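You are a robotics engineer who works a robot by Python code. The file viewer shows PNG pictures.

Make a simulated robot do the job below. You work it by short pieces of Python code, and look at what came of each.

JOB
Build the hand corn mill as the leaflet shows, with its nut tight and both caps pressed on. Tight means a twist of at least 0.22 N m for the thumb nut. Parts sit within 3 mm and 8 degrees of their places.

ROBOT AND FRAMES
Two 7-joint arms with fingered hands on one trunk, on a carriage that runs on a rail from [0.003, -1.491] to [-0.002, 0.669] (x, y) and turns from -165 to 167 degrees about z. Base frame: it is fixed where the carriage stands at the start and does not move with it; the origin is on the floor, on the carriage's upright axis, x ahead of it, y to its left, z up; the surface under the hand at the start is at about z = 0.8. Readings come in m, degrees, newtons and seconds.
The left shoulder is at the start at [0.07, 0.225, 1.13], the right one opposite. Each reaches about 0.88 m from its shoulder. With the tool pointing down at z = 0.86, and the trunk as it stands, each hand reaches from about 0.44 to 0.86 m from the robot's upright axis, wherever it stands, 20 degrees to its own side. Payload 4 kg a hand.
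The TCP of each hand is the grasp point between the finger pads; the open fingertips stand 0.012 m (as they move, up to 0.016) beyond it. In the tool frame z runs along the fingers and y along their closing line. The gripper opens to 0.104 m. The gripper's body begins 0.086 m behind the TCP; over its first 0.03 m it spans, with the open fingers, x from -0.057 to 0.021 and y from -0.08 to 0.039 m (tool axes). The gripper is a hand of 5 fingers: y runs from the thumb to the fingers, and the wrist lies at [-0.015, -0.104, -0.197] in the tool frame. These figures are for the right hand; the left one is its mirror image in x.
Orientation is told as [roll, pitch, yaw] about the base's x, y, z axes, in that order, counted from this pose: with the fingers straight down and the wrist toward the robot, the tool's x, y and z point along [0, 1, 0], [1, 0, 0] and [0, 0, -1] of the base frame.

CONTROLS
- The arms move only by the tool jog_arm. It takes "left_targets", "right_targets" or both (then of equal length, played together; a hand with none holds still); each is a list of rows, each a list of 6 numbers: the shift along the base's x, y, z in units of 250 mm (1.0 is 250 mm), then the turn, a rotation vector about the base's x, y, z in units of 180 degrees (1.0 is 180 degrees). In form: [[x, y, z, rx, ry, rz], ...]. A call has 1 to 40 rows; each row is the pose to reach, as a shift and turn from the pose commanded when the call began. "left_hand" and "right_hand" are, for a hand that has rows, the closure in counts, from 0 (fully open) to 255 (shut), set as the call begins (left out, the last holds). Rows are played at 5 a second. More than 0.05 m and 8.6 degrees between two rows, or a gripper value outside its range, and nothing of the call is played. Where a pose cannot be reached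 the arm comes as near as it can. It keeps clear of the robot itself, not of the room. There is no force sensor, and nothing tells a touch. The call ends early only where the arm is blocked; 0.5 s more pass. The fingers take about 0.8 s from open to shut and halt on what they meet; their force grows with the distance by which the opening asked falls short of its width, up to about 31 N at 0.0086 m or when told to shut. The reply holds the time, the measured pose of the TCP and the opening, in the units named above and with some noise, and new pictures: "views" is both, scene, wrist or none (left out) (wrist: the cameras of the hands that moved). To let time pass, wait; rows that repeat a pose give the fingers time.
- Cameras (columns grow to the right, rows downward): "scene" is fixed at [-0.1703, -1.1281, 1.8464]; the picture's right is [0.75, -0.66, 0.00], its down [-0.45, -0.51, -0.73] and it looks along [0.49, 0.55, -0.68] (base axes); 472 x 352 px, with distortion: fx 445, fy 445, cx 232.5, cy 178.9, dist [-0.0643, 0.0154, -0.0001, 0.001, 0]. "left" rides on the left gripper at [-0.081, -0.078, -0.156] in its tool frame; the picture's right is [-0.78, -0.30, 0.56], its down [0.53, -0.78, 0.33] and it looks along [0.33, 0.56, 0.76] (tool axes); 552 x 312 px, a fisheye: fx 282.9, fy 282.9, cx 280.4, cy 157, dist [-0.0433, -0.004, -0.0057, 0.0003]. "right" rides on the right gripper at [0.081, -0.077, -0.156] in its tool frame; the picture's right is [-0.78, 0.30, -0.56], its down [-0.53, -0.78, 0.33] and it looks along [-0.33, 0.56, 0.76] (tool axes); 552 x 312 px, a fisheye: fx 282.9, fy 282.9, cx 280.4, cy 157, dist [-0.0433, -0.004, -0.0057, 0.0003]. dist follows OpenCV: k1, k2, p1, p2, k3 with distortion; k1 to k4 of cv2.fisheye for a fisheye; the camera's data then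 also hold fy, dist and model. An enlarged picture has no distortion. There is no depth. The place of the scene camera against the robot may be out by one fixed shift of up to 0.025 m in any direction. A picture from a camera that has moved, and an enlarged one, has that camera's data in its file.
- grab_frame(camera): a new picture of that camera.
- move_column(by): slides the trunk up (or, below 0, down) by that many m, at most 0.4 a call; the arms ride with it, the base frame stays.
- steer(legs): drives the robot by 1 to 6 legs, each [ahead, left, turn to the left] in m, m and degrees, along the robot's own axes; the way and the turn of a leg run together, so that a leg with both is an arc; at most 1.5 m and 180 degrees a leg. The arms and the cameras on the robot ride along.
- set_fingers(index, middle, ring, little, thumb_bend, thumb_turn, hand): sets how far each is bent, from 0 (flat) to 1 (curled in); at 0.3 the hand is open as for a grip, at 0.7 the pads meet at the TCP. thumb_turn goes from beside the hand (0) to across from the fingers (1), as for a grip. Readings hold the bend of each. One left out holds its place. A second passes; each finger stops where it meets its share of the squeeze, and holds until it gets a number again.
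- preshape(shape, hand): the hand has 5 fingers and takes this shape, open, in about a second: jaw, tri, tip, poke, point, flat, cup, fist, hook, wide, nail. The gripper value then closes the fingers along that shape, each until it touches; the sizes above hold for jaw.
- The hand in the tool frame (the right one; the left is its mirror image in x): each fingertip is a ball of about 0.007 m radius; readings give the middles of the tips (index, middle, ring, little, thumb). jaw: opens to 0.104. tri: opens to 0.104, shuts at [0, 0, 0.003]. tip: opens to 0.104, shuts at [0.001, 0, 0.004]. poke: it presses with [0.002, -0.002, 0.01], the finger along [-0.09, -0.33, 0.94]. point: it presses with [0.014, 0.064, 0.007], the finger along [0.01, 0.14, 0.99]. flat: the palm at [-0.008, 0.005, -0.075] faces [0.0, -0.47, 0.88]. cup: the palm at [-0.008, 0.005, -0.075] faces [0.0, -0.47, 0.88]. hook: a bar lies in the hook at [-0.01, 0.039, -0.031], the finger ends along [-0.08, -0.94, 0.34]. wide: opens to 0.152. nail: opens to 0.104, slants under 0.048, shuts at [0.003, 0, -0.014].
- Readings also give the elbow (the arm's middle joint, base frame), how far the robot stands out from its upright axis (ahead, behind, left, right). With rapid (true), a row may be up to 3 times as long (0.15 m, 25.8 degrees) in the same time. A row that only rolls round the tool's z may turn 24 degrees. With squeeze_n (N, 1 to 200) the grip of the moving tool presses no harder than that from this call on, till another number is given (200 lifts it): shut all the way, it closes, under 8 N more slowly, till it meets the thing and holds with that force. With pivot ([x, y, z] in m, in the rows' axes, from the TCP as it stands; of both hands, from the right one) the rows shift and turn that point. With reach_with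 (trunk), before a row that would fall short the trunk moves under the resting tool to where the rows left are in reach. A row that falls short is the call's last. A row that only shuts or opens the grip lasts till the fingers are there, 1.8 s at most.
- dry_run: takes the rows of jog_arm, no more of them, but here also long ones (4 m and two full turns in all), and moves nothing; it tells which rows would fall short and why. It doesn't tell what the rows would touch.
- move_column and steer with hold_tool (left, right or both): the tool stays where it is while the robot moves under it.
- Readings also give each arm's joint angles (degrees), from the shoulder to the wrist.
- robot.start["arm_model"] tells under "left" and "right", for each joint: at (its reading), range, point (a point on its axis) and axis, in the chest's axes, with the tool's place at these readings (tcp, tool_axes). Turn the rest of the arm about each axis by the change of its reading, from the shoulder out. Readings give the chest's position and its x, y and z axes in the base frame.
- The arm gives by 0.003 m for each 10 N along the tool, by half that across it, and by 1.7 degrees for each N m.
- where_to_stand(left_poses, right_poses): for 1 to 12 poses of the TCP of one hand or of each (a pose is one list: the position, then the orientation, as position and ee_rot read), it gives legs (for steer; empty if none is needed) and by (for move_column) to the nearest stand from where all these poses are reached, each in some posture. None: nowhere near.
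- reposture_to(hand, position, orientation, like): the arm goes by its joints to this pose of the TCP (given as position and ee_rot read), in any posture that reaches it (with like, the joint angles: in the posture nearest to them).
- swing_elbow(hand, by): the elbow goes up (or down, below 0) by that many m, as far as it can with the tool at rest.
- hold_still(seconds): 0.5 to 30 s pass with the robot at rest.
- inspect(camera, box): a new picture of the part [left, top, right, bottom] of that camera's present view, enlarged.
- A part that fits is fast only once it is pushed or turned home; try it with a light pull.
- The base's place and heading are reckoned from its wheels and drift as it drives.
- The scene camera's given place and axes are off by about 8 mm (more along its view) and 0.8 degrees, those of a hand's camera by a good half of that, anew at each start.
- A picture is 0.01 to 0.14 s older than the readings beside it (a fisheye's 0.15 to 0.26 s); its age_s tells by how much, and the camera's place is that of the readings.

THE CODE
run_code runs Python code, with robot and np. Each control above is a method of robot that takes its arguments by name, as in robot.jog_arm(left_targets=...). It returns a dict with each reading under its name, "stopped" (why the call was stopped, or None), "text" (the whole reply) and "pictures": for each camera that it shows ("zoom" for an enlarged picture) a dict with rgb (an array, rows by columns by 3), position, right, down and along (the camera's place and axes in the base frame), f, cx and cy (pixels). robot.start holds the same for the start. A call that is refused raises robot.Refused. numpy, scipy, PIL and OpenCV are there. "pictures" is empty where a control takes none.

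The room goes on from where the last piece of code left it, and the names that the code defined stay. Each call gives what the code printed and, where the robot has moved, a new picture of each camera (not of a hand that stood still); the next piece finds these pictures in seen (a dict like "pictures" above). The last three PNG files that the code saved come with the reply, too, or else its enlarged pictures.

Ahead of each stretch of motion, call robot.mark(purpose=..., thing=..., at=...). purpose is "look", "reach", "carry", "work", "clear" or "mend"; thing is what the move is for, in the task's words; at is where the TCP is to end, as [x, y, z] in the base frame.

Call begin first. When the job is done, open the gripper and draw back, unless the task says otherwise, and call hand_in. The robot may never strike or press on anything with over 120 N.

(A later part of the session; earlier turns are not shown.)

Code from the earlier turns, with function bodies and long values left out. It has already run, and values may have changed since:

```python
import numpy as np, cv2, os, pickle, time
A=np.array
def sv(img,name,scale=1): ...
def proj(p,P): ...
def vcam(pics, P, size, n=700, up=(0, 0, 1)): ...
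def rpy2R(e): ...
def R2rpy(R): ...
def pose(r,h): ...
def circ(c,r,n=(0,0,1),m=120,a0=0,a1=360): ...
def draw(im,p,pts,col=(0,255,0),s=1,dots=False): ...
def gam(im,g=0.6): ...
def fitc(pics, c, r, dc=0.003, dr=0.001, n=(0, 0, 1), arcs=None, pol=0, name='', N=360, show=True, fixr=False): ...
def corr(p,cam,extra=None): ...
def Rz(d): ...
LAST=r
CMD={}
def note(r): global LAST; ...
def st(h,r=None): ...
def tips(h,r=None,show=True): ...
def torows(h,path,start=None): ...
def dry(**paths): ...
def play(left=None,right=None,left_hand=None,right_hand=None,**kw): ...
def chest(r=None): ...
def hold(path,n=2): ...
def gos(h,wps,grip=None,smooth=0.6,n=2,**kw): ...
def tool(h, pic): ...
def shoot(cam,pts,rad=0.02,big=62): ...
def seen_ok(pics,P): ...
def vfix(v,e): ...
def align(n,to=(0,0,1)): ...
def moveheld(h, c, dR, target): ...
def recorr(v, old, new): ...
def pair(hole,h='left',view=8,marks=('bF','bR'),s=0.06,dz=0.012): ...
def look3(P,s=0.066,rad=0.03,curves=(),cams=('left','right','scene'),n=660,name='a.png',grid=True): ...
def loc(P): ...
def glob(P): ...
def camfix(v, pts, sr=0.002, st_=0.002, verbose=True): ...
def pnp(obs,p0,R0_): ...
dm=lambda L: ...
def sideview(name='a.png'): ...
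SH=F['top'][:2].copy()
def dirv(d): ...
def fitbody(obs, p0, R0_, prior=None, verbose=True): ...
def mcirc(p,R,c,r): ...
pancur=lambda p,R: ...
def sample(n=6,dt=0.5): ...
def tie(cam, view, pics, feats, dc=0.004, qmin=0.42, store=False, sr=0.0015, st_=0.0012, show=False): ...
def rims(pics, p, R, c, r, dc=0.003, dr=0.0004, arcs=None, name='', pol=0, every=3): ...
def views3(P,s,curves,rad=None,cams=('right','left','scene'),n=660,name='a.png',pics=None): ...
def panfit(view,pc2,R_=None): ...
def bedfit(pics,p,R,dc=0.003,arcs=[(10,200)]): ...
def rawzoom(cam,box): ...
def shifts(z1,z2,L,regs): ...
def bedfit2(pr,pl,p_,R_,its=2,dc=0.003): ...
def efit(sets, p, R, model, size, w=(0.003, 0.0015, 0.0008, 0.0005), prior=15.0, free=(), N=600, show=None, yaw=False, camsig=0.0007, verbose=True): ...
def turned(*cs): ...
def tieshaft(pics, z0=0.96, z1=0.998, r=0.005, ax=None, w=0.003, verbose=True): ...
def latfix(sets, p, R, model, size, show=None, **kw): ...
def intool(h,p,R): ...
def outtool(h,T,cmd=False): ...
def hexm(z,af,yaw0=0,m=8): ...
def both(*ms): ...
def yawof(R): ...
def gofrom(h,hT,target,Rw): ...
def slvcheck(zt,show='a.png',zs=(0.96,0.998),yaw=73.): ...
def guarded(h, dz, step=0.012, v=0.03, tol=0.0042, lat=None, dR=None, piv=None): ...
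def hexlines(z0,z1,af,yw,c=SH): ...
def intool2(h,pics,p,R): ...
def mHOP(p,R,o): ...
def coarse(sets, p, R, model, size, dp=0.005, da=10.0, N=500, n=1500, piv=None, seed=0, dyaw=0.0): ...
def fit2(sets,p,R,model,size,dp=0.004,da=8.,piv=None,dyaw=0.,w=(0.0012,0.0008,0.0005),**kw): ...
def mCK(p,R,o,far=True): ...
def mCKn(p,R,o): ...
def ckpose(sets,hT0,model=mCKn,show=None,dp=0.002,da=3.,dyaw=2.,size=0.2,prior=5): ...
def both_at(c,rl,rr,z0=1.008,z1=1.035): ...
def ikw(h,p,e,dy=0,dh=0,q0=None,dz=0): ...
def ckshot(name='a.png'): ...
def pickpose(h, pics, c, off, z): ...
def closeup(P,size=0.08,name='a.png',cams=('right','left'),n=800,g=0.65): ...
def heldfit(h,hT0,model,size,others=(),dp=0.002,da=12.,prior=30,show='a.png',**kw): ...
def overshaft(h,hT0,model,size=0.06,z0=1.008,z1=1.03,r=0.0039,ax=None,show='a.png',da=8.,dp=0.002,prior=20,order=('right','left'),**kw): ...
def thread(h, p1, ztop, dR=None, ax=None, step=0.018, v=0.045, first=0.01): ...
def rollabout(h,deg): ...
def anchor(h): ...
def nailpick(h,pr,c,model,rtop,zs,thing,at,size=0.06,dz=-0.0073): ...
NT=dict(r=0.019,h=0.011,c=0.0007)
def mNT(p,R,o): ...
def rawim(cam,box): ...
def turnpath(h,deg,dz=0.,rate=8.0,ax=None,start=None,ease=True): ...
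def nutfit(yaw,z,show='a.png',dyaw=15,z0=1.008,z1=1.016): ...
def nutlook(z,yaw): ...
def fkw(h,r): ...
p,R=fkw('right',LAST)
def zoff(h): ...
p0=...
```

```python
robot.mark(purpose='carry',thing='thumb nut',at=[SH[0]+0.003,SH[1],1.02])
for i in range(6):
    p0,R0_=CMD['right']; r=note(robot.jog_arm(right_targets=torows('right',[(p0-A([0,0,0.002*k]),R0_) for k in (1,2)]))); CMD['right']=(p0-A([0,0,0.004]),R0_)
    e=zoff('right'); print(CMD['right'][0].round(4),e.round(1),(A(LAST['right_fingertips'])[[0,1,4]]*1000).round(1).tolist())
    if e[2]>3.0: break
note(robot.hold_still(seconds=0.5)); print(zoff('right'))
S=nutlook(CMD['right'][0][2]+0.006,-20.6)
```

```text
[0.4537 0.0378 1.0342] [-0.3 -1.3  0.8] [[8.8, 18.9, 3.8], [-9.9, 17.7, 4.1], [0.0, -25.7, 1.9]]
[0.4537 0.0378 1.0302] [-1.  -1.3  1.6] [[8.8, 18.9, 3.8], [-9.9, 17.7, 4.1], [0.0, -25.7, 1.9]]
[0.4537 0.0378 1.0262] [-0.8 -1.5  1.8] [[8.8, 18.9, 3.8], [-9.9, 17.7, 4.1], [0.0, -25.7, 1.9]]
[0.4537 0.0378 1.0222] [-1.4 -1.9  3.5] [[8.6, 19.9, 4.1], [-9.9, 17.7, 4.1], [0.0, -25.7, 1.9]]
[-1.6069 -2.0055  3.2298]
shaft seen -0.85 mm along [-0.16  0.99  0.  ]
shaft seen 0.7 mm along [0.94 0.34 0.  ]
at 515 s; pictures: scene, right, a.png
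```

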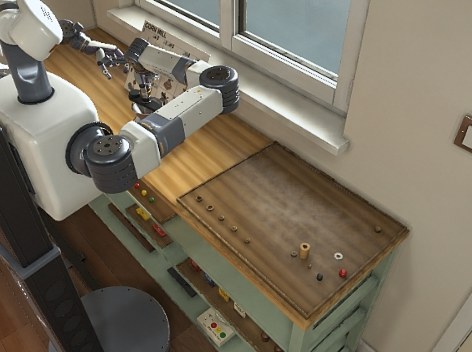

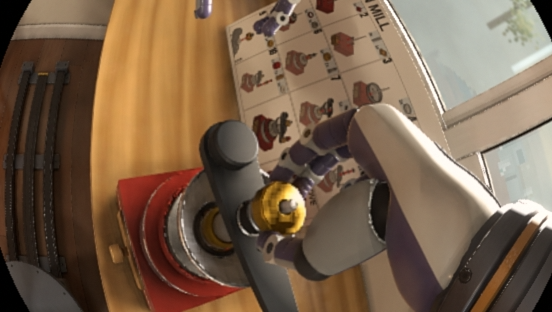

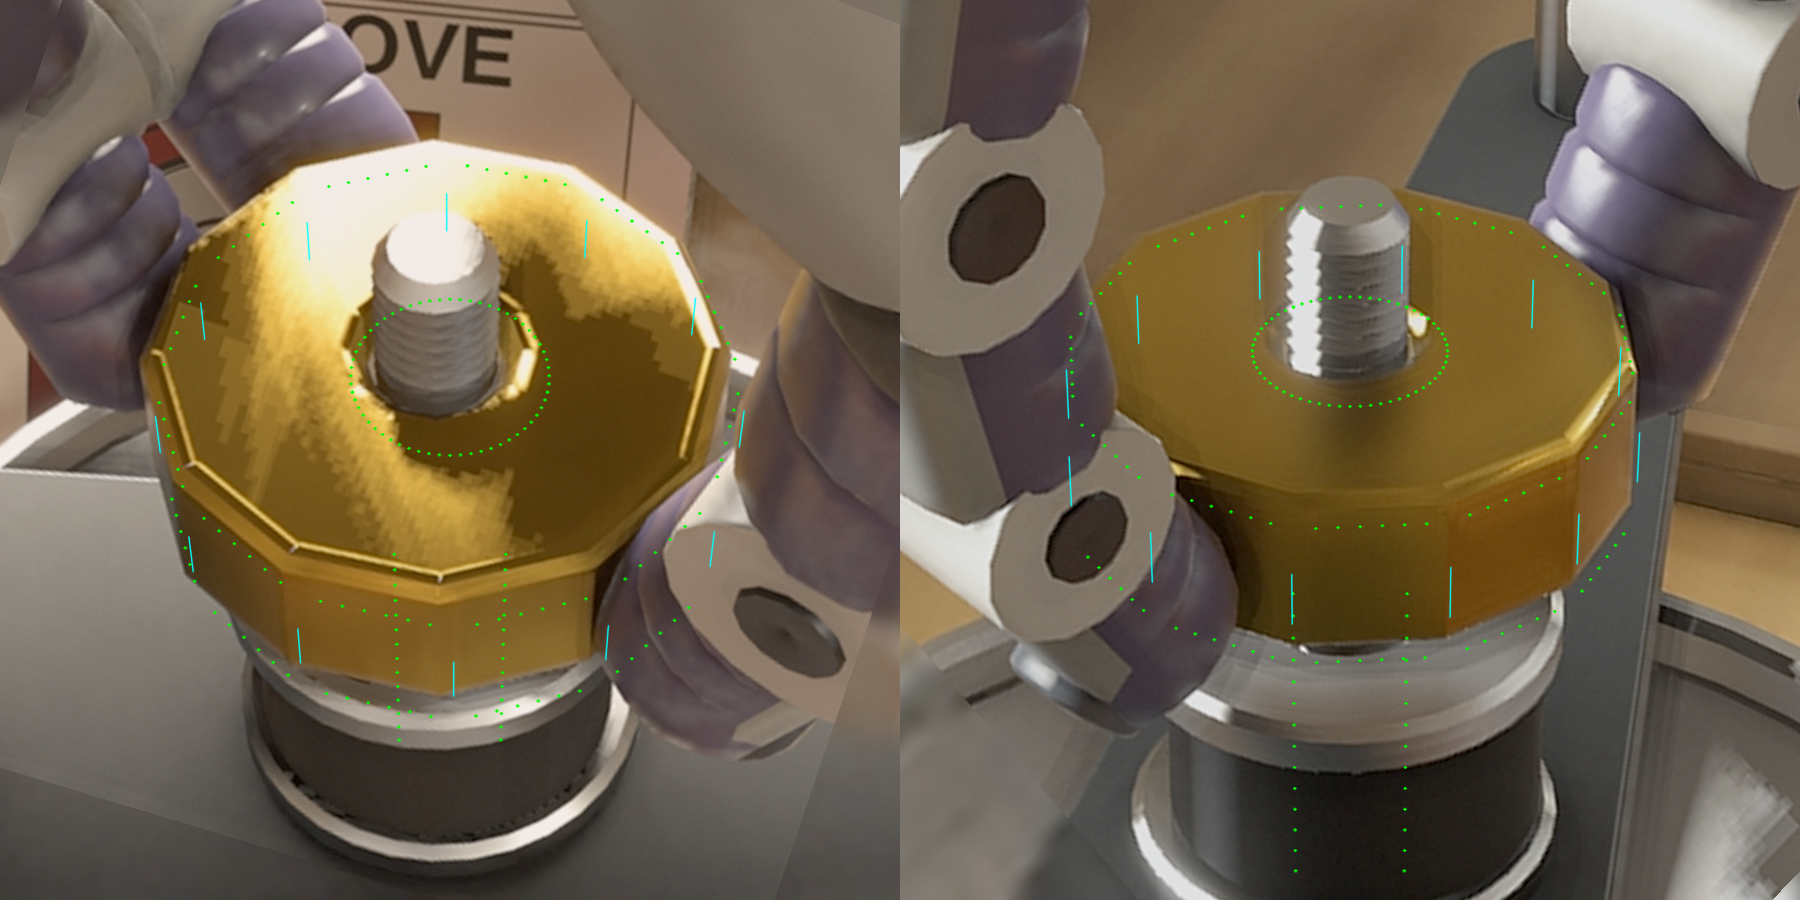

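```python
src='''
def nutz(z0,show='a.png',cam='left',zr=0.006):
    c=A([SH[0],SH[1],z0]); s=shoot(cam,[(c+A([0,0,0.002]),0.03)],big=100)
    t=fitc(s,A([SH[0],SH[1],1.040]),0.0029,0.003,0.0003,show=False); sh=t['c']-A([SH[0],SH[1],1.040]); s=[{**q,'position':A(q['position'])-sh} for q in s]
    v=vcam(s,c,0.06,900); g=cv2.GaussianBlur(np.sqrt(v['rgb'].astype(np.float32)+6),(0,0),1.6); gx=cv2.Sobel(g,cv2.CV_32F,1,0,ksize=3)/8; gy=cv2.Sobel(g,cv2.CV_32F,0,1,ksize=3)/8
    def curves(z,yaw,dx):
        p=A([SH[0],SH[1],z])+dx*v['right']; R=Rz(yaw); Cs=mNT(p,R,v['position'])[:-1]; a0=np.degrees(np.arctan2(*(v['position']-p)[1::-1]))
        for k in range(12):
            a=np.radians(yaw+30*k)
            if np.cos(a-np.radians(a0))>0.1: Cs.append(p+np.c_[np.full(6,NT['r']*np.cos(a)),np.full(6,NT['r']*np.sin(a)),np.linspace(-0.002,-0.010,6)])
        return Cs
    def score(z,yaw,dx):
        C=A(curves(z,yaw,dx)); uv=proj(v,C); tt=np.gradient(uv,axis=1).reshape(-1,2); uv=uv.reshape(-1,2).astype(np.float32); tt/=np.linalg.norm(tt,axis=1)[:,None]
        a=cv2.remap(gx,uv[None,:,0].copy(),uv[None,:,1].copy(),cv2.INTER_LINEAR)[0]; b=cv2.remap(gy,uv[None,:,0].copy(),uv[None,:,1].copy(),cv2.INTER_LINEAR)[0]
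        n=np.linalg.norm(-a*tt[:,1:]+b*tt[:,:1],axis=1); e=np.linalg.norm(a*tt[:,:1]+b*tt[:,1:],axis=1); return np.sqrt(np.maximum(0,n-e)).mean()
    b=max((score(z,y,0),z,y,0) for z in z0+np.arange(-zr,zr,0.0003) for y in np.arange(-15,15,2.))
    for dz,dy,dd in ((0.0002,1.,0.0002),(0.00005,0.3,0.00007)):
        b=max((score(b[1]+i*dz,b[2]+j*dy,b[3]+k*dd),b[1]+i*dz,b[2]+j*dy,b[3]+k*dd) for i in range(-3,4) for j in range(-3,4) for k in range(-2,3))
    im=np.ascontiguousarray(gam(v['rgb'],0.7))
    for C in curves(*b[1:])+[circ([SH[0],SH[1],1.040],0.0029,m=24)]: draw(im,v,C,dots=True)
    print('nut top %.4f yaw mod 30 %.1f side %.1f score %.2f tipq %.2f'%(b[1],b[2],b[3]*1000,b[0],t['q']),'shift',(sh*1000).round(1)); return b[1],b[2],im
'''
open('/workdir/lib20.py','a').write(src); exec(src)
z1,y1,i1=nutz(1.030)
robot.mark(purpose='work',thing='thumb nut',at=[SH[0]+0.002,SH[1],1.022])
p0,R0_=CMD['right']; axc=A([SH[0]+0.0006,SH[1]+0.0013]); st0=(p0+A([-0.0012,-0.0004,0]),R0_); print('tcp from axis',(st0[0][:2]-axc)*1000)
path=hold(turnpath('right',-52,ax=axc,start=st0),3)
if dry(right=path):
    play(right=path); tips('right'); print(zoff('right'))
    z2,y2,i2=nutz(1.028); sv(np.hstack([i1,i2]),'a.png')
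```

```text
nut top 1.0299 yaw mod 30 9.7 side 0.0 score 0.43 tipq 0.81 shift [0.6 0.6 0. ]
tcp from axis [2.038  1.3672]
dry right 10 every row is in reach
right t 516.6 [0.4529, 0.0338, 1.024] [-1.1, -1.7, 3.0] open 0.0301 off mm [ 0.1 -1.5  1.8] deg [-0.1 -0.4 -0. ] q [96.1, -11.8, -93.4, 86.8, 58.8, -95.5, 102.5] elbow [0.4113, -0.3009, 1.2408] chest z 1.2081
right tri bend [0.6, 0.61, 1.0, 1.0, 0.57, 1.0] tips mm [[8.6, 19.9, 4.1], [-9.1, 18.6, 4.2], [-24.8, -4.1, -64.8], [-37.4, -5.0, -70.5], [-0.6, -25.2, 1.8]]
[-0.0025 -1.2831  2.6766]
nut top 1.0296 yaw mod 30 -12.6 side 0.0 score 0.59 tipq 0.90 shift [0.8 0.2 0. ]
at 517 s; pictures: scene, right, a.png
```

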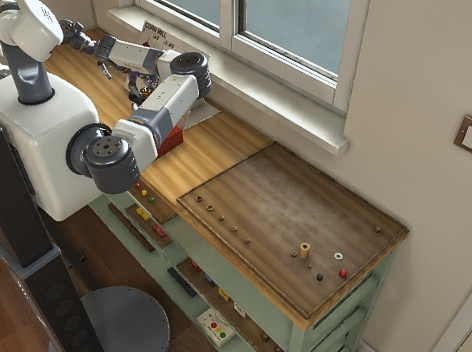

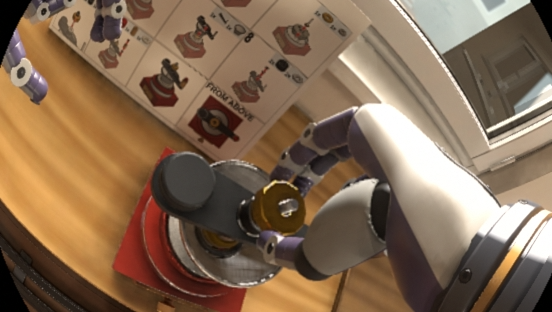

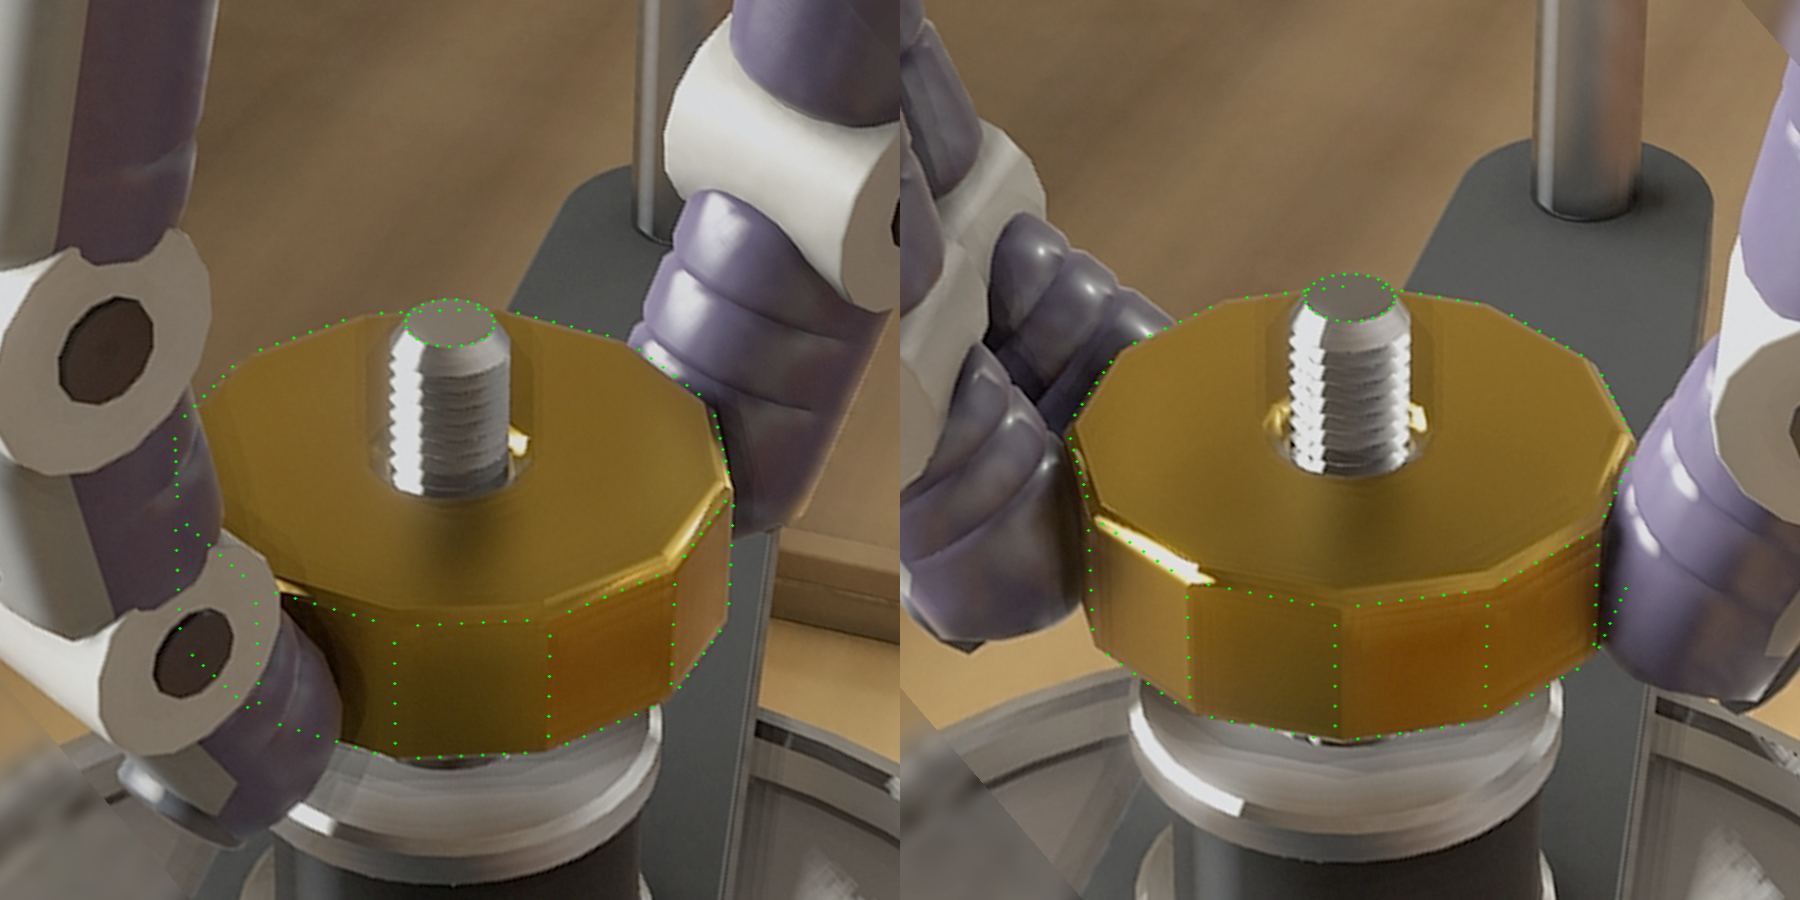

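```python
AX=A([0.4508,0.0358])
def yawrows(a,b,z0,z1,rate):
    n=int(np.ceil(abs(b-a)/rate)); s=np.arange(1,n+1)/n
    return [(A([AX[0],AX[1],z0+(z1-z0)*t]),rpy2R((0,0,a+(b-a)*t))) for t in s]
for a,b in ((3,150),(3,170),(3,190),(3,-15),(3,-25)):
    path=[(A([AX[0],AX[1],1.025]),rpy2R((0,0,3)))]+yawrows(a,b,1.025,1.025,8); d=robot.dry_run(right_targets=torows('right',path)); print(a,b,d['text'][:230].split('\n')[0])
q0=None
for ps in range(-20,200,20):
    cP,cA=chest(); q,err,m,pts=ikw('right',(0.451,0.035,1.025),(0,0,ps),0,0,q0); q0=q; print(ps,q.round(0),round(err,4),'elbow',pts[3].round(2))
```

```text
3 150 every row is in reach
3 170 every row is in reach
3 190 right hand would fall short: row 23, 24, 25 (row 23: the arm would meet the robot's body; short by 0.001 m and 6.0 degrees; no clear posture reaches the last pose from here; it does with the tool turned by [5.0, -30.0, 0.0] degree
3 -15 every row is in reach
3 -25 every row is in reach
-20 [ 106.  -20. -102.   76.   77.  -96.  122.] 0.0 elbow [ 0.38 -0.26  1.29]
0 [103. -13. -99.  86.  68. -89. 108.] 0.0 elbow [ 0.4  -0.29  1.28]
20 [ 98.  -6. -95.  92.  61. -82.  90.] 0.0 elbow [ 0.42 -0.33  1.26]
40 [ 93.  -0. -90.  95.  59. -74.  68.] 0.0 elbow [ 0.43 -0.36  1.22]
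60 [ 87.   3. -85.  94.  64. -66.  42.] 0.0 elbow [ 0.44 -0.38  1.19]
80 [ 84.   4. -80.  89.  76. -63.  13.] 0.0 elbow [ 0.44 -0.39  1.17]
100 [ 81.   2. -76.  81.  89. -66. -17.] 0.0 elbow [ 0.43 -0.38  1.16]
120 [ 81.  -2. -74.  70. 101. -74. -44.] 0.0 elbow [ 0.43 -0.35  1.16]
140 [ 83.  -9. -75.  57. 110. -85. -68.] 0.0 elbow [ 0.42 -0.31  1.17]
160 [ 87. -17. -78.  40. 115. -98. -91.] 0.0 elbow [ 0.4  -0.27  1.19]
180 [  90.  -23.  -80.   20.  113. -112. -116.] 0.0675 elbow [ 0.38 -0.24  1.21]
at 517 s; pictures: scene
```

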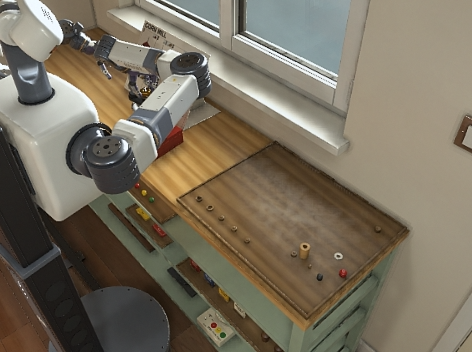

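```python
src='''
def yawnow(h): return float(R2rpy(CMD[h][1])[2])
def easeyaw(a,b,z0,z1,rate):
    # constant rate with a half step at each end
    n=int(np.ceil(abs(b-a)/rate))+1; w=np.ones(n); w[0]=w[-1]=0.5; s=np.cumsum(w)/w.sum()
    return [(A([AX[0],AX[1],z0+(z1-z0)*t]),rpy2R((0,0,a+(b-a)*t))) for t in s]
def quiet(h,path,**kw):
    r=note(robot.jog_arm(**{h+'_targets':torows(h,path)},**kw)); CMD[h]=path[-1]; e=A(r[h+'_position'])-CMD[h][0]
    if 'out of reach' in r['text'] or r.get('stopped') or np.linalg.norm(e)>0.007:
        print(r['text'][r['text'].find(h+'_elbow'):][:400],e); raise RuntimeError('fell short')
    return r
def stroke(a,b,z,dz,sq=14,rate=13.):
    y0=yawnow('right'); z0=CMD['right'][0][2]
    quiet('right',[CMD['right']],right_hand=120,squeeze_n=200)
    quiet('right',[(A([AX[0],AX[1],z0]),rpy2R((0,0,y0)))]*(1 if abs(R2rpy(CMD['right'][1])[1])>0.01 else 0)+easeyaw(y0,a,z0,z,20.))
    quiet('right',[CMD['right']],right_hand=255,squeeze_n=sq); T0=A(LAST['right_fingertips'])[[0,1,4]]; o0=LAST['right_opening']
    quiet('right',hold(easeyaw(a,b,z,z+dz,rate),1)); T1=A(LAST['right_fingertips'])[[0,1,4]]
    print('t',LAST['time'],'open',o0,LAST['right_opening'],'rot',LAST['right_ee_rot'],'off',zoff('right').round(1),'tips',(T0*1000).round(1).tolist(),'->',(T1*1000).round(1).tolist())
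'''
open('/workdir/lib20.py','a').write(src); exec(src)
stroke(152.4,2.4,1.026,-0.0012)
z3,y3,i3=nutz(1.029,zr=0.003); sv(i3,'a.png')
```

```text
t 525.4 open 0.0319 0.0307 rot [0.1, -0.6, 2.5] off [ 0.4 -0.9  1.8] tips [[9.6, 21.2, 3.7], [-9.0, 22.0, 3.1], [-0.3, -24.3, 2.1]] -> [[9.6, 21.2, 3.7], [-9.1, 20.2, 4.2], [-0.3, -24.3, 2.1]]
nut top 1.0291 yaw mod 30 -9.1 side -0.1 score 0.57 tipq 0.88 shift [0.9 0.2 0. ]
at 525 s; pictures: scene, a.png
```

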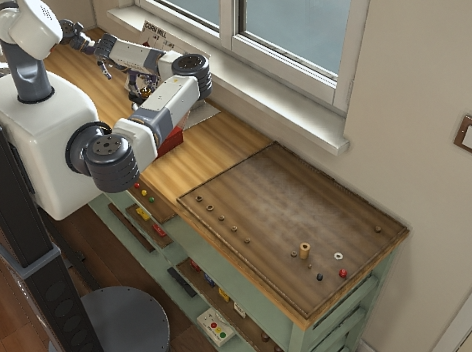

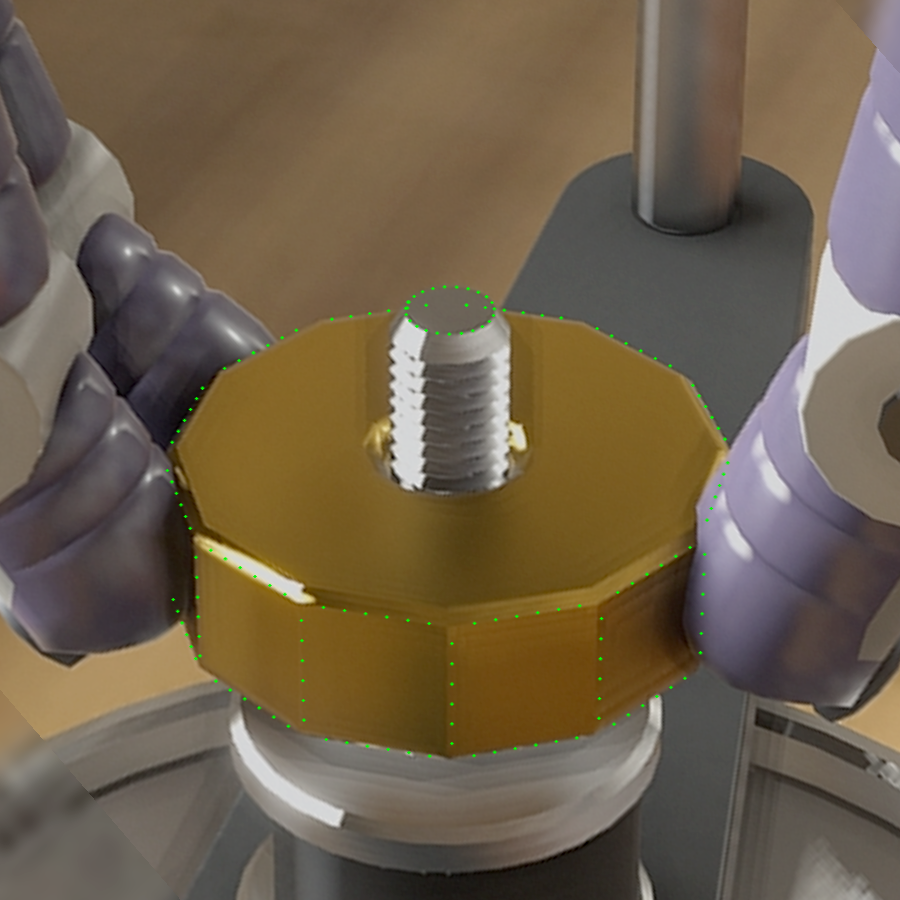

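```python
src='''
def stroke(a,b,z,dz,sq=14,rate=18.,wait=3):
    y0=yawnow('right'); z0=CMD['right'][0][2]
    quiet('right',[CMD['right']]*2+easeyaw(y0,a,z0,z,22.),right_hand=122,squeeze_n=200); o0=LAST['right_opening']
    quiet('right',[CMD['right']]*wait+hold(easeyaw(a,b,z,z+dz,rate),1),right_hand=255,squeeze_n=sq); T1=A(LAST['right_fingertips'])[[0,1,4]]
    print('t',LAST['time'],'open',o0,LAST['right_opening'],'rot',LAST['right_ee_rot'],'off',zoff('right').round(1),'tips',(T1*1000).round(1).tolist())
def studpos():
    s=shoot('left',[(A([0.4645,-0.070,1.04]),0.015)],big=100); f=fitc(s,A([0.4645,-0.070,1.0405]),0.0035,0.006,0.0004,show=False); return f['c'],f['q']
'''
open('/workdir/lib20.py','a').write(src); exec(src)
print(studpos()); NZ=[z3]; ims=[]
for i in range(3):
    stroke(153,-1,NZ[-1]-0.0036,-0.0007)
    z,y,im=nutz(NZ[-1]-0.0005,zr=0.002); NZ.append(z); ims.append(cv2.resize(im,(600,600),interpolation=cv2.INTER_AREA)); print('  stud',studpos())
    if NZ[-2]-z<0.0003: break
sv(np.hstack(ims),'a.png')
```

```text
(array([ 0.4652, -0.0662,  1.0405]), np.float64(0.35))
t 533.3 open 0.054 0.0302 rot [0.1, -0.2, -0.9] off [-0.4 -1.9  0.7] tips [[8.9, 21.1, 3.6], [-8.8, 21.2, 4.1], [1.7, -23.4, 2.6]]
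nut top 1.0286 yaw mod 30 -15.3 side 0.1 score 0.53 tipq 0.83 shift [0.5 0.9 0. ]
  stud (array([ 0.4678, -0.0652,  1.0405]), np.float64(0.4666666666666667))
t 540.8 open 0.0543 0.0301 rot [0.0, -0.2, -1.2] off [-1.  -1.6  0.4] tips [[8.9, 21.0, 4.1], [-8.2, 22.1, 4.2], [-0.1, -24.6, 3.2]]
nut top 1.0280 yaw mod 30 -13.7 side 0.0 score 0.50 tipq 0.88 shift [-0.2 -0.   0. ]
  stud (array([ 0.4694, -0.0754,  1.0405]), np.float64(0.39166666666666666))
t 548.6 open 0.0543 0.031 rot [0.1, -0.2, -0.9] off [-0.7 -0.1  2.2] tips [[8.9, 20.5, 3.6], [-7.5, 22.5, 2.7], [0.8, -24.3, 2.8]]
nut top 1.0274 yaw mod 30 11.4 side 0.1 score 0.52 tipq 0.72 shift [ 0.2 -0.4  0. ]
  stud (array([ 0.4696, -0.0751,  1.0405]), np.float64(0.39166666666666666))
at 549 s; pictures: scene, right, a.png
```

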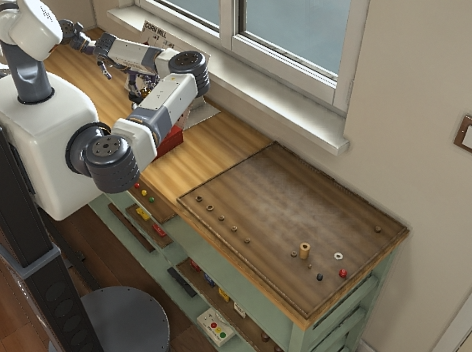

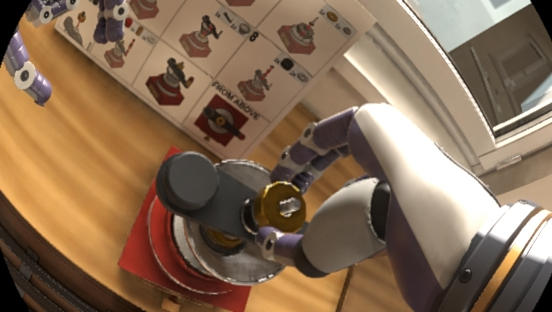

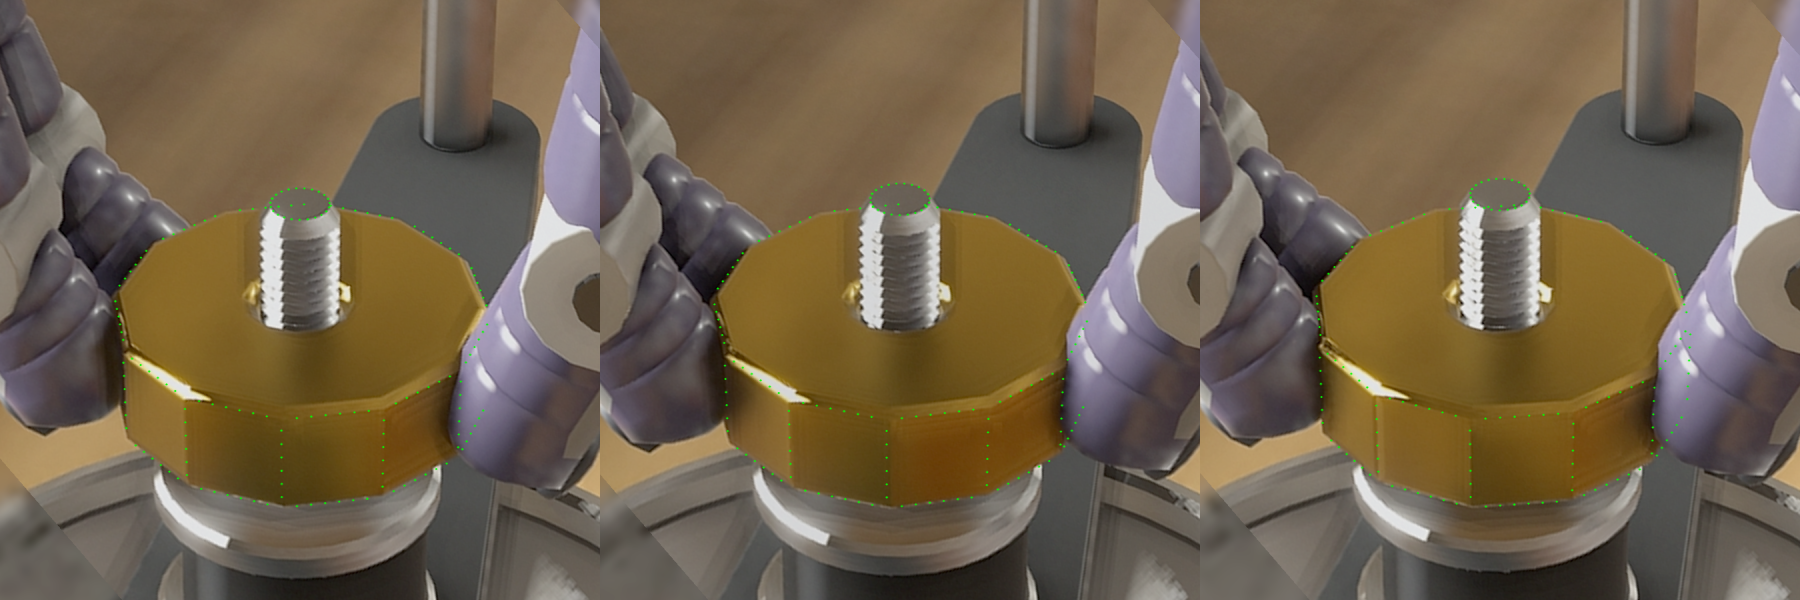

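```python
ims=[]
for i in range(5):
    stroke(153,-1,NZ[-1]-0.0036,-0.0007)
    z,y,im=nutz(NZ[-1]-0.0005,zr=0.002); NZ.append(z); ims.append(cv2.resize(im,(600,600),interpolation=cv2.INTER_AREA))
    if NZ[-2]-z<0.00035: break
print(np.diff(NZ)*1000); sv(np.hstack(ims[-3:]),'a.png')
```

```text
t 556.0 open 0.0547 0.029 rot [-0.1, -0.5, -1.2] off [ 0.  -1.5  0.9] tips [[9.7, 21.3, 3.3], [-9.4, 21.9, 3.9], [0.2, -24.2, 2.7]]
nut top 1.0269 yaw mod 30 7.7 side 0.1 score 0.53 tipq 0.82 shift [ 0.4 -1.6  0. ]
t 564.0 open 0.0542 0.0291 rot [0.1, -0.3, -1.3] off [-0.   0.5  0.8] tips [[8.0, 20.7, 4.1], [-9.6, 20.9, 4.6], [1.5, -22.8, 3.0]]
nut top 1.0263 yaw mod 30 2.4 side 0.1 score 0.51 tipq 0.83 shift [ 0.1 -1.2  0. ]
t 572.5 open 0.0542 0.0291 rot [0.3, -0.2, -0.9] off [ 0.  -1.5  0.4] tips [[9.0, 21.2, 3.7], [-10.0, 20.5, 4.6], [-1.3, -23.7, 3.4]]
nut top 1.0256 yaw mod 30 0.0 side -0.1 score 0.54 tipq 0.86 shift [ 0.7 -2.7  0. ]
t 580.1 open 0.0542 0.0281 rot [0.2, -0.1, -0.7] off [ 0.8 -1.2  0.9] tips [[8.1, 21.8, 4.2], [-9.7, 20.1, 4.1], [0.0, -24.6, 2.9]]
nut top 1.0252 yaw mod 30 -4.0 side 0.1 score 0.60 tipq 0.88 shift [ 0.9 -2.1  0. ]
t 588.0 open 0.0546 0.0296 rot [-0.2, -0.3, -0.8] off [ 0.8 -0.7  0.9] tips [[9.3, 20.1, 3.9], [-8.7, 19.6, 4.7], [-1.8, -24.3, 2.0]]
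nut top 1.0247 yaw mod 30 -4.0 side 0.0 score 0.59 tipq 0.93 shift [ 0.9 -2.6  0. ]
[-0.55 -0.55 -0.65 -0.5  -0.65 -0.65 -0.4  -0.5 ]
at 588 s; pictures: scene, right, a.png
```

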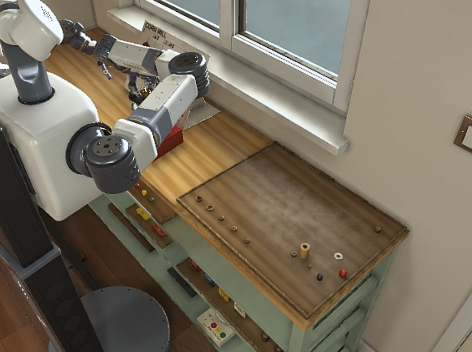

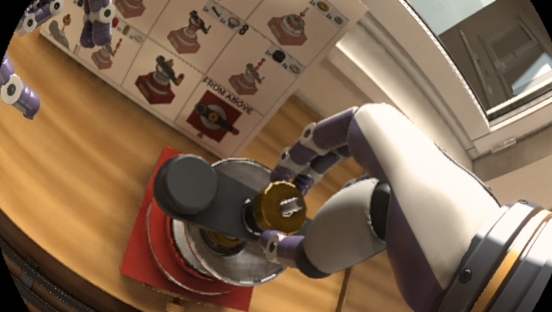

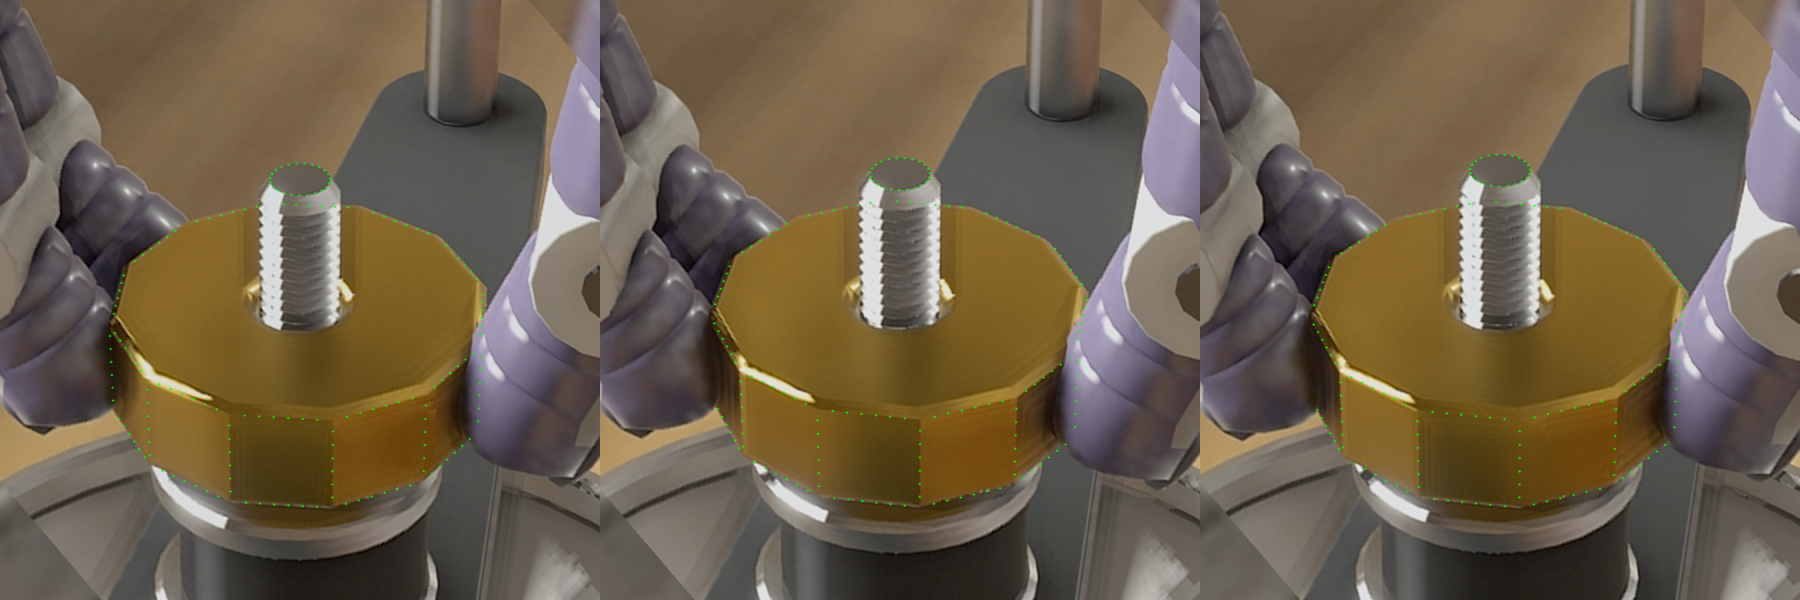

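```python
ims=[]; print(LAST['left_position'],LAST['left_ee_rot'])
for i in range(4):
    stroke(153,-1,NZ[-1]-0.0036,-0.0007)
    z,y,im=nutz(NZ[-1]-0.0005,zr=0.002); NZ.append(z); ims.append(cv2.resize(im,(600,600),interpolation=cv2.INTER_AREA))
    if NZ[-2]-z<0.00035 or LAST['right_ee_rot'][2]>-0.4: break
print(np.diff(NZ)*1000); sv(np.hstack(ims[-3:]),'a.png')
```

```text
[0.4498, 0.2164, 1.0189] [-40.0, 0.0, -0.1]
right_elbow: [0.4092, -0.294, 1.2337]
right joints allow a turn about the tool's z of: [20.0, -160.0]
trunk travel left (down, up): [-0.702, 0.238]
robot x, y, heading: [-0.0006, -0.2135, 7.9]
stands out: [0.574, 0.325, 1.112, 1.499]
chest position: [-0.0002, -0.2121, 1.2082]
chest axes: [[0.9907, 0.1358, -0.0006], [-0.1358, 0.9907, -0.0033], [0.0002, 0.0034, 1.0]] [-0.0005  0.0104  0.0013]
Traceback (most recent call last):
  File "code237", line 3, in <module>
    stroke(153,-1,NZ[-1]-0.0036,-0.0007)
    ~~~~~~^^^^^^^^^^^^^^^^^^^^^^^^^^^^^^
RuntimeError: fell short
at 596 s; pictures: scene, right, left
```

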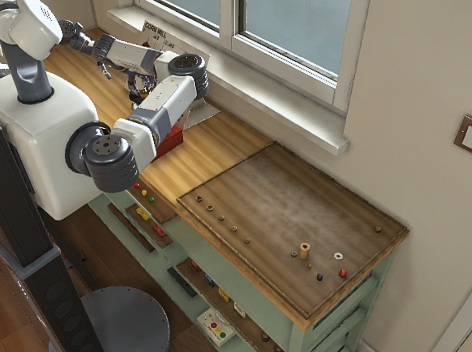

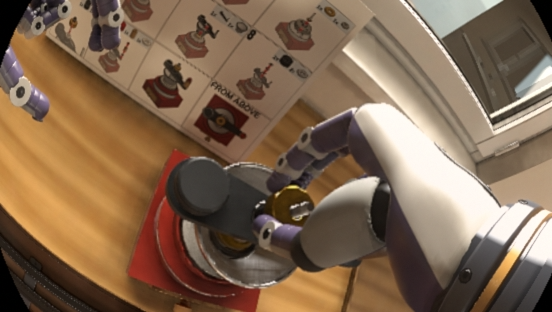

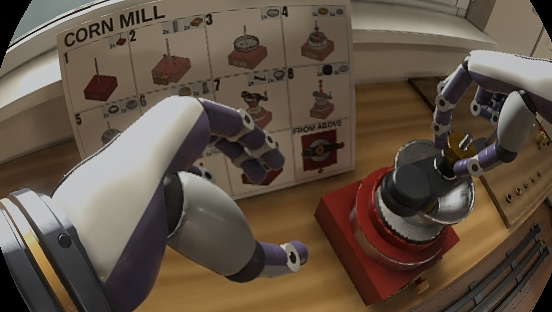

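```python
st('right'); T=tips('right'); print(zoff('right'))
z,y,im=nutz(NZ[-1]-0.0003,zr=0.002); sv(im,'b.png')
S=closeup(A([SH[0],SH[1],1.02]),0.12)
p,R=pose(LAST,'right'); print('tips from axis mm',((p+T[[0,1,4]]@R.T-A([SH[0],SH[1],0]))*1000).round(1))
```

```text
right t 595.9 [0.4503, 0.0462, 1.0217] [0.5, -0.5, -0.1] open 0.0241 off mm [-0.5 10.4  1.3] deg [ 0.5 -0.5  0.9] q [94.6, -13.0, -92.3, 85.0, 58.5, -96.6, 104.8] elbow [0.4092, -0.294, 1.2337] chest z 1.2082
right tri bend [0.65, 0.57, 1.0, 1.0, 0.61, 0.99] tips mm [[9.4, 14.4, 3.5], [-7.8, 23.5, 4.6], [-25.3, -4.9, -65.2], [-36.6, -5.9, -70.6], [6.2, -18.5, 1.7]]
[-1.3234  9.0394  1.3969]
nut top 1.0246 yaw mod 30 -12.0 side 0.0 score 0.34 tipq 0.83 shift [ 0.2 -0.3  0. ]
tips from axis mm [[  14.9   20.9 1018.4]
 [  23.9    3.7 1017.2]
 [ -18.1   17.7 1019.9]]
at 596 s; pictures: b.png, a.png
```

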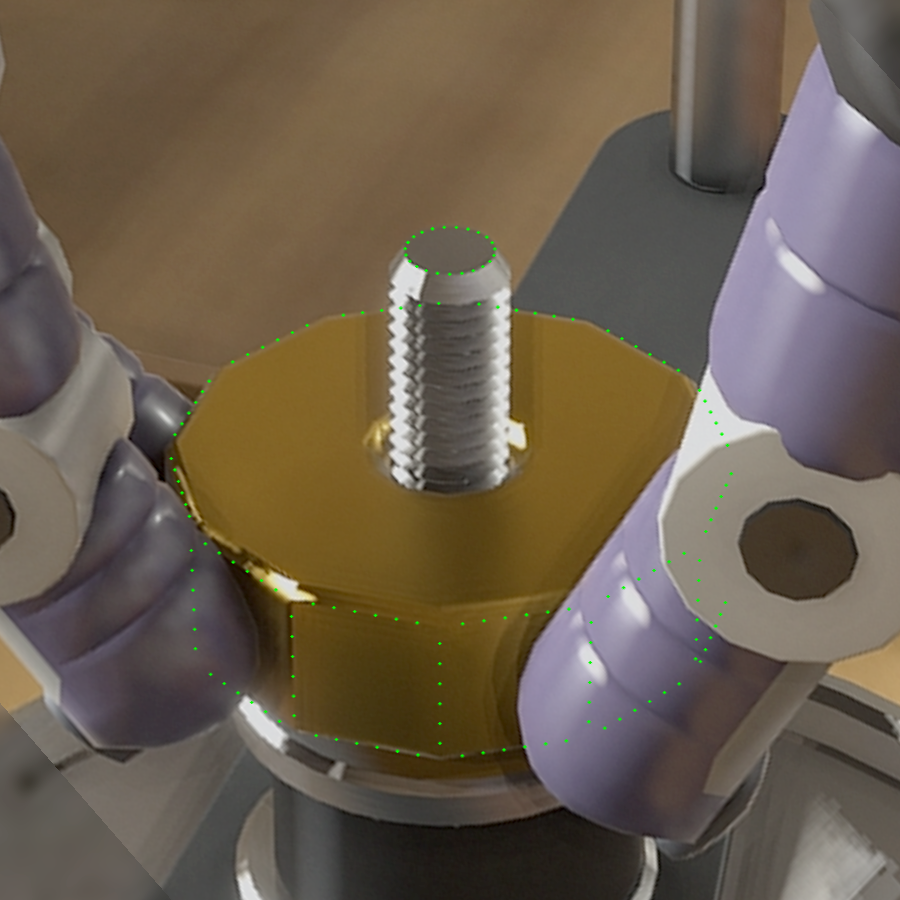

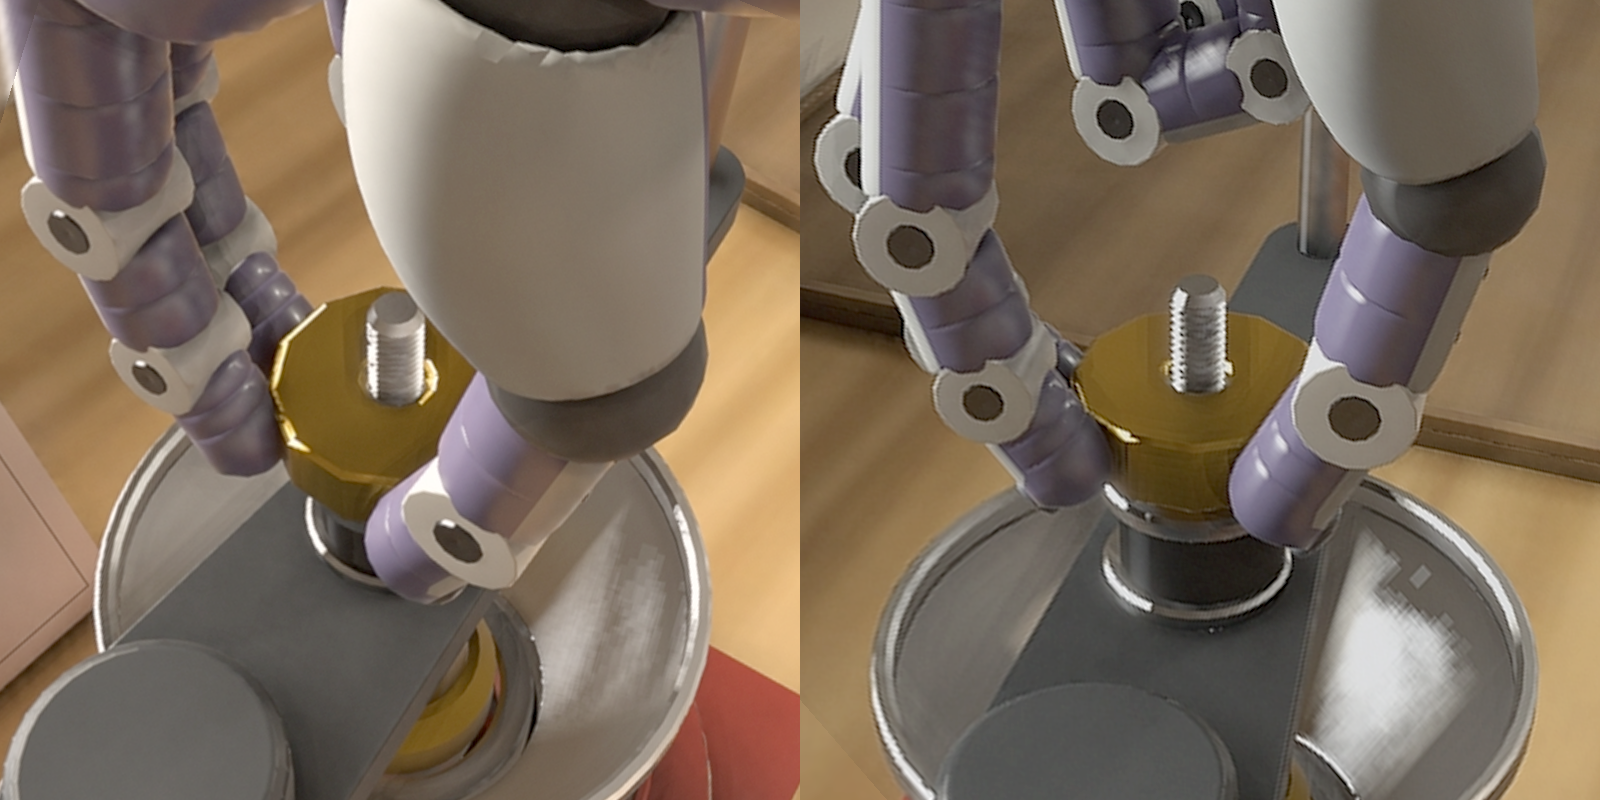

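```python
z0=CMD['right'][0][2]
quiet('right',[CMD['right']]*3+easeyaw(-1,33,z0,1.0215,12.),right_hand=122,squeeze_n=200)
quiet('right',[CMD['right']]*6,right_hand=255,squeeze_n=20)
def rep(tag):
    g=corr(robot.grab_frame(camera='right')['pictures']['right'],'right'); pt_,Rt_=tool('right',g); pf,Rf=fkw('right',LAST)
    print(tag,'cmd',round(yawnow('right'),1),'read',LAST['right_ee_rot'][2],'fk',R2rpy(Rf)[2].round(2),'pic',R2rpy(Rt_)[2].round(2),'off',zoff('right').round(1),'tips',(A(LAST['right_fingertips'])[[0,1,4]]*1000).round(1).tolist(),'open',LAST['right_opening'])
    return nutz(1.0246,zr=0.001)
ims=[rep('gripped')[2]]
for a in (28,23,18):
    quiet('right',hold(easeyaw(yawnow('right'),a,1.0215,1.0215,5.),2)); ims.append(rep('turned')[2])
    if LAST['right_ee_rot'][2]-a>0.8 or np.abs(zoff('right')[:2]).max()>4: break
sv(np.hstack([cv2.resize(i,(500,500),interpolation=cv2.INTER_AREA) for i in ims]),'a.png')
```

```text
gripped cmd 33.0 read 32.9 fk 33.0 pic 33.05 off [-0.8  0.1  0.5] tips [[9.1, 20.7, 4.2], [-9.7, 20.7, 3.8], [-0.4, -24.9, 2.3]] open 0.0271
nut top 1.0249 yaw mod 30 -11.0 side -0.2 score 0.42 tipq 0.80 shift [-1.   1.6  0. ]
turned cmd 28.0 read 28.4 fk 28.36 pic 28.34 off [-0.7  1.4  0.3] tips [[10.2, 18.8, 3.6], [-9.7, 20.7, 3.8], [-2.3, -24.2, 1.7]] open 0.026
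nut top 1.0250 yaw mod 30 -11.3 side -0.2 score 0.42 tipq 0.86 shift [-0.7  1.2  0. ]
turned cmd 23.0 read 23.6 fk 23.52 pic 23.57 off [-0.7  1.5  0.5] tips [[10.2, 18.8, 3.6], [-9.7, 20.7, 3.8], [-2.9, -24.0, 2.4]] open 0.0256
nut top 1.0249 yaw mod 30 -11.3 side -0.1 score 0.44 tipq 0.82 shift [-0.9  1.4  0. ]
turned cmd 18.0 read 19.1 fk 18.96 pic 19.09 off [-0.7  1.1  0. ] tips [[10.2, 18.8, 3.6], [-8.9, 20.4, 5.7], [-2.9, -24.0, 2.4]] open 0.0251
nut top 1.0250 yaw mod 30 -12.0 side -0.1 score 0.44 tipq 0.80 shift [-0.9  1.5  0. ]
at 605 s; pictures: scene, right, a.png
```

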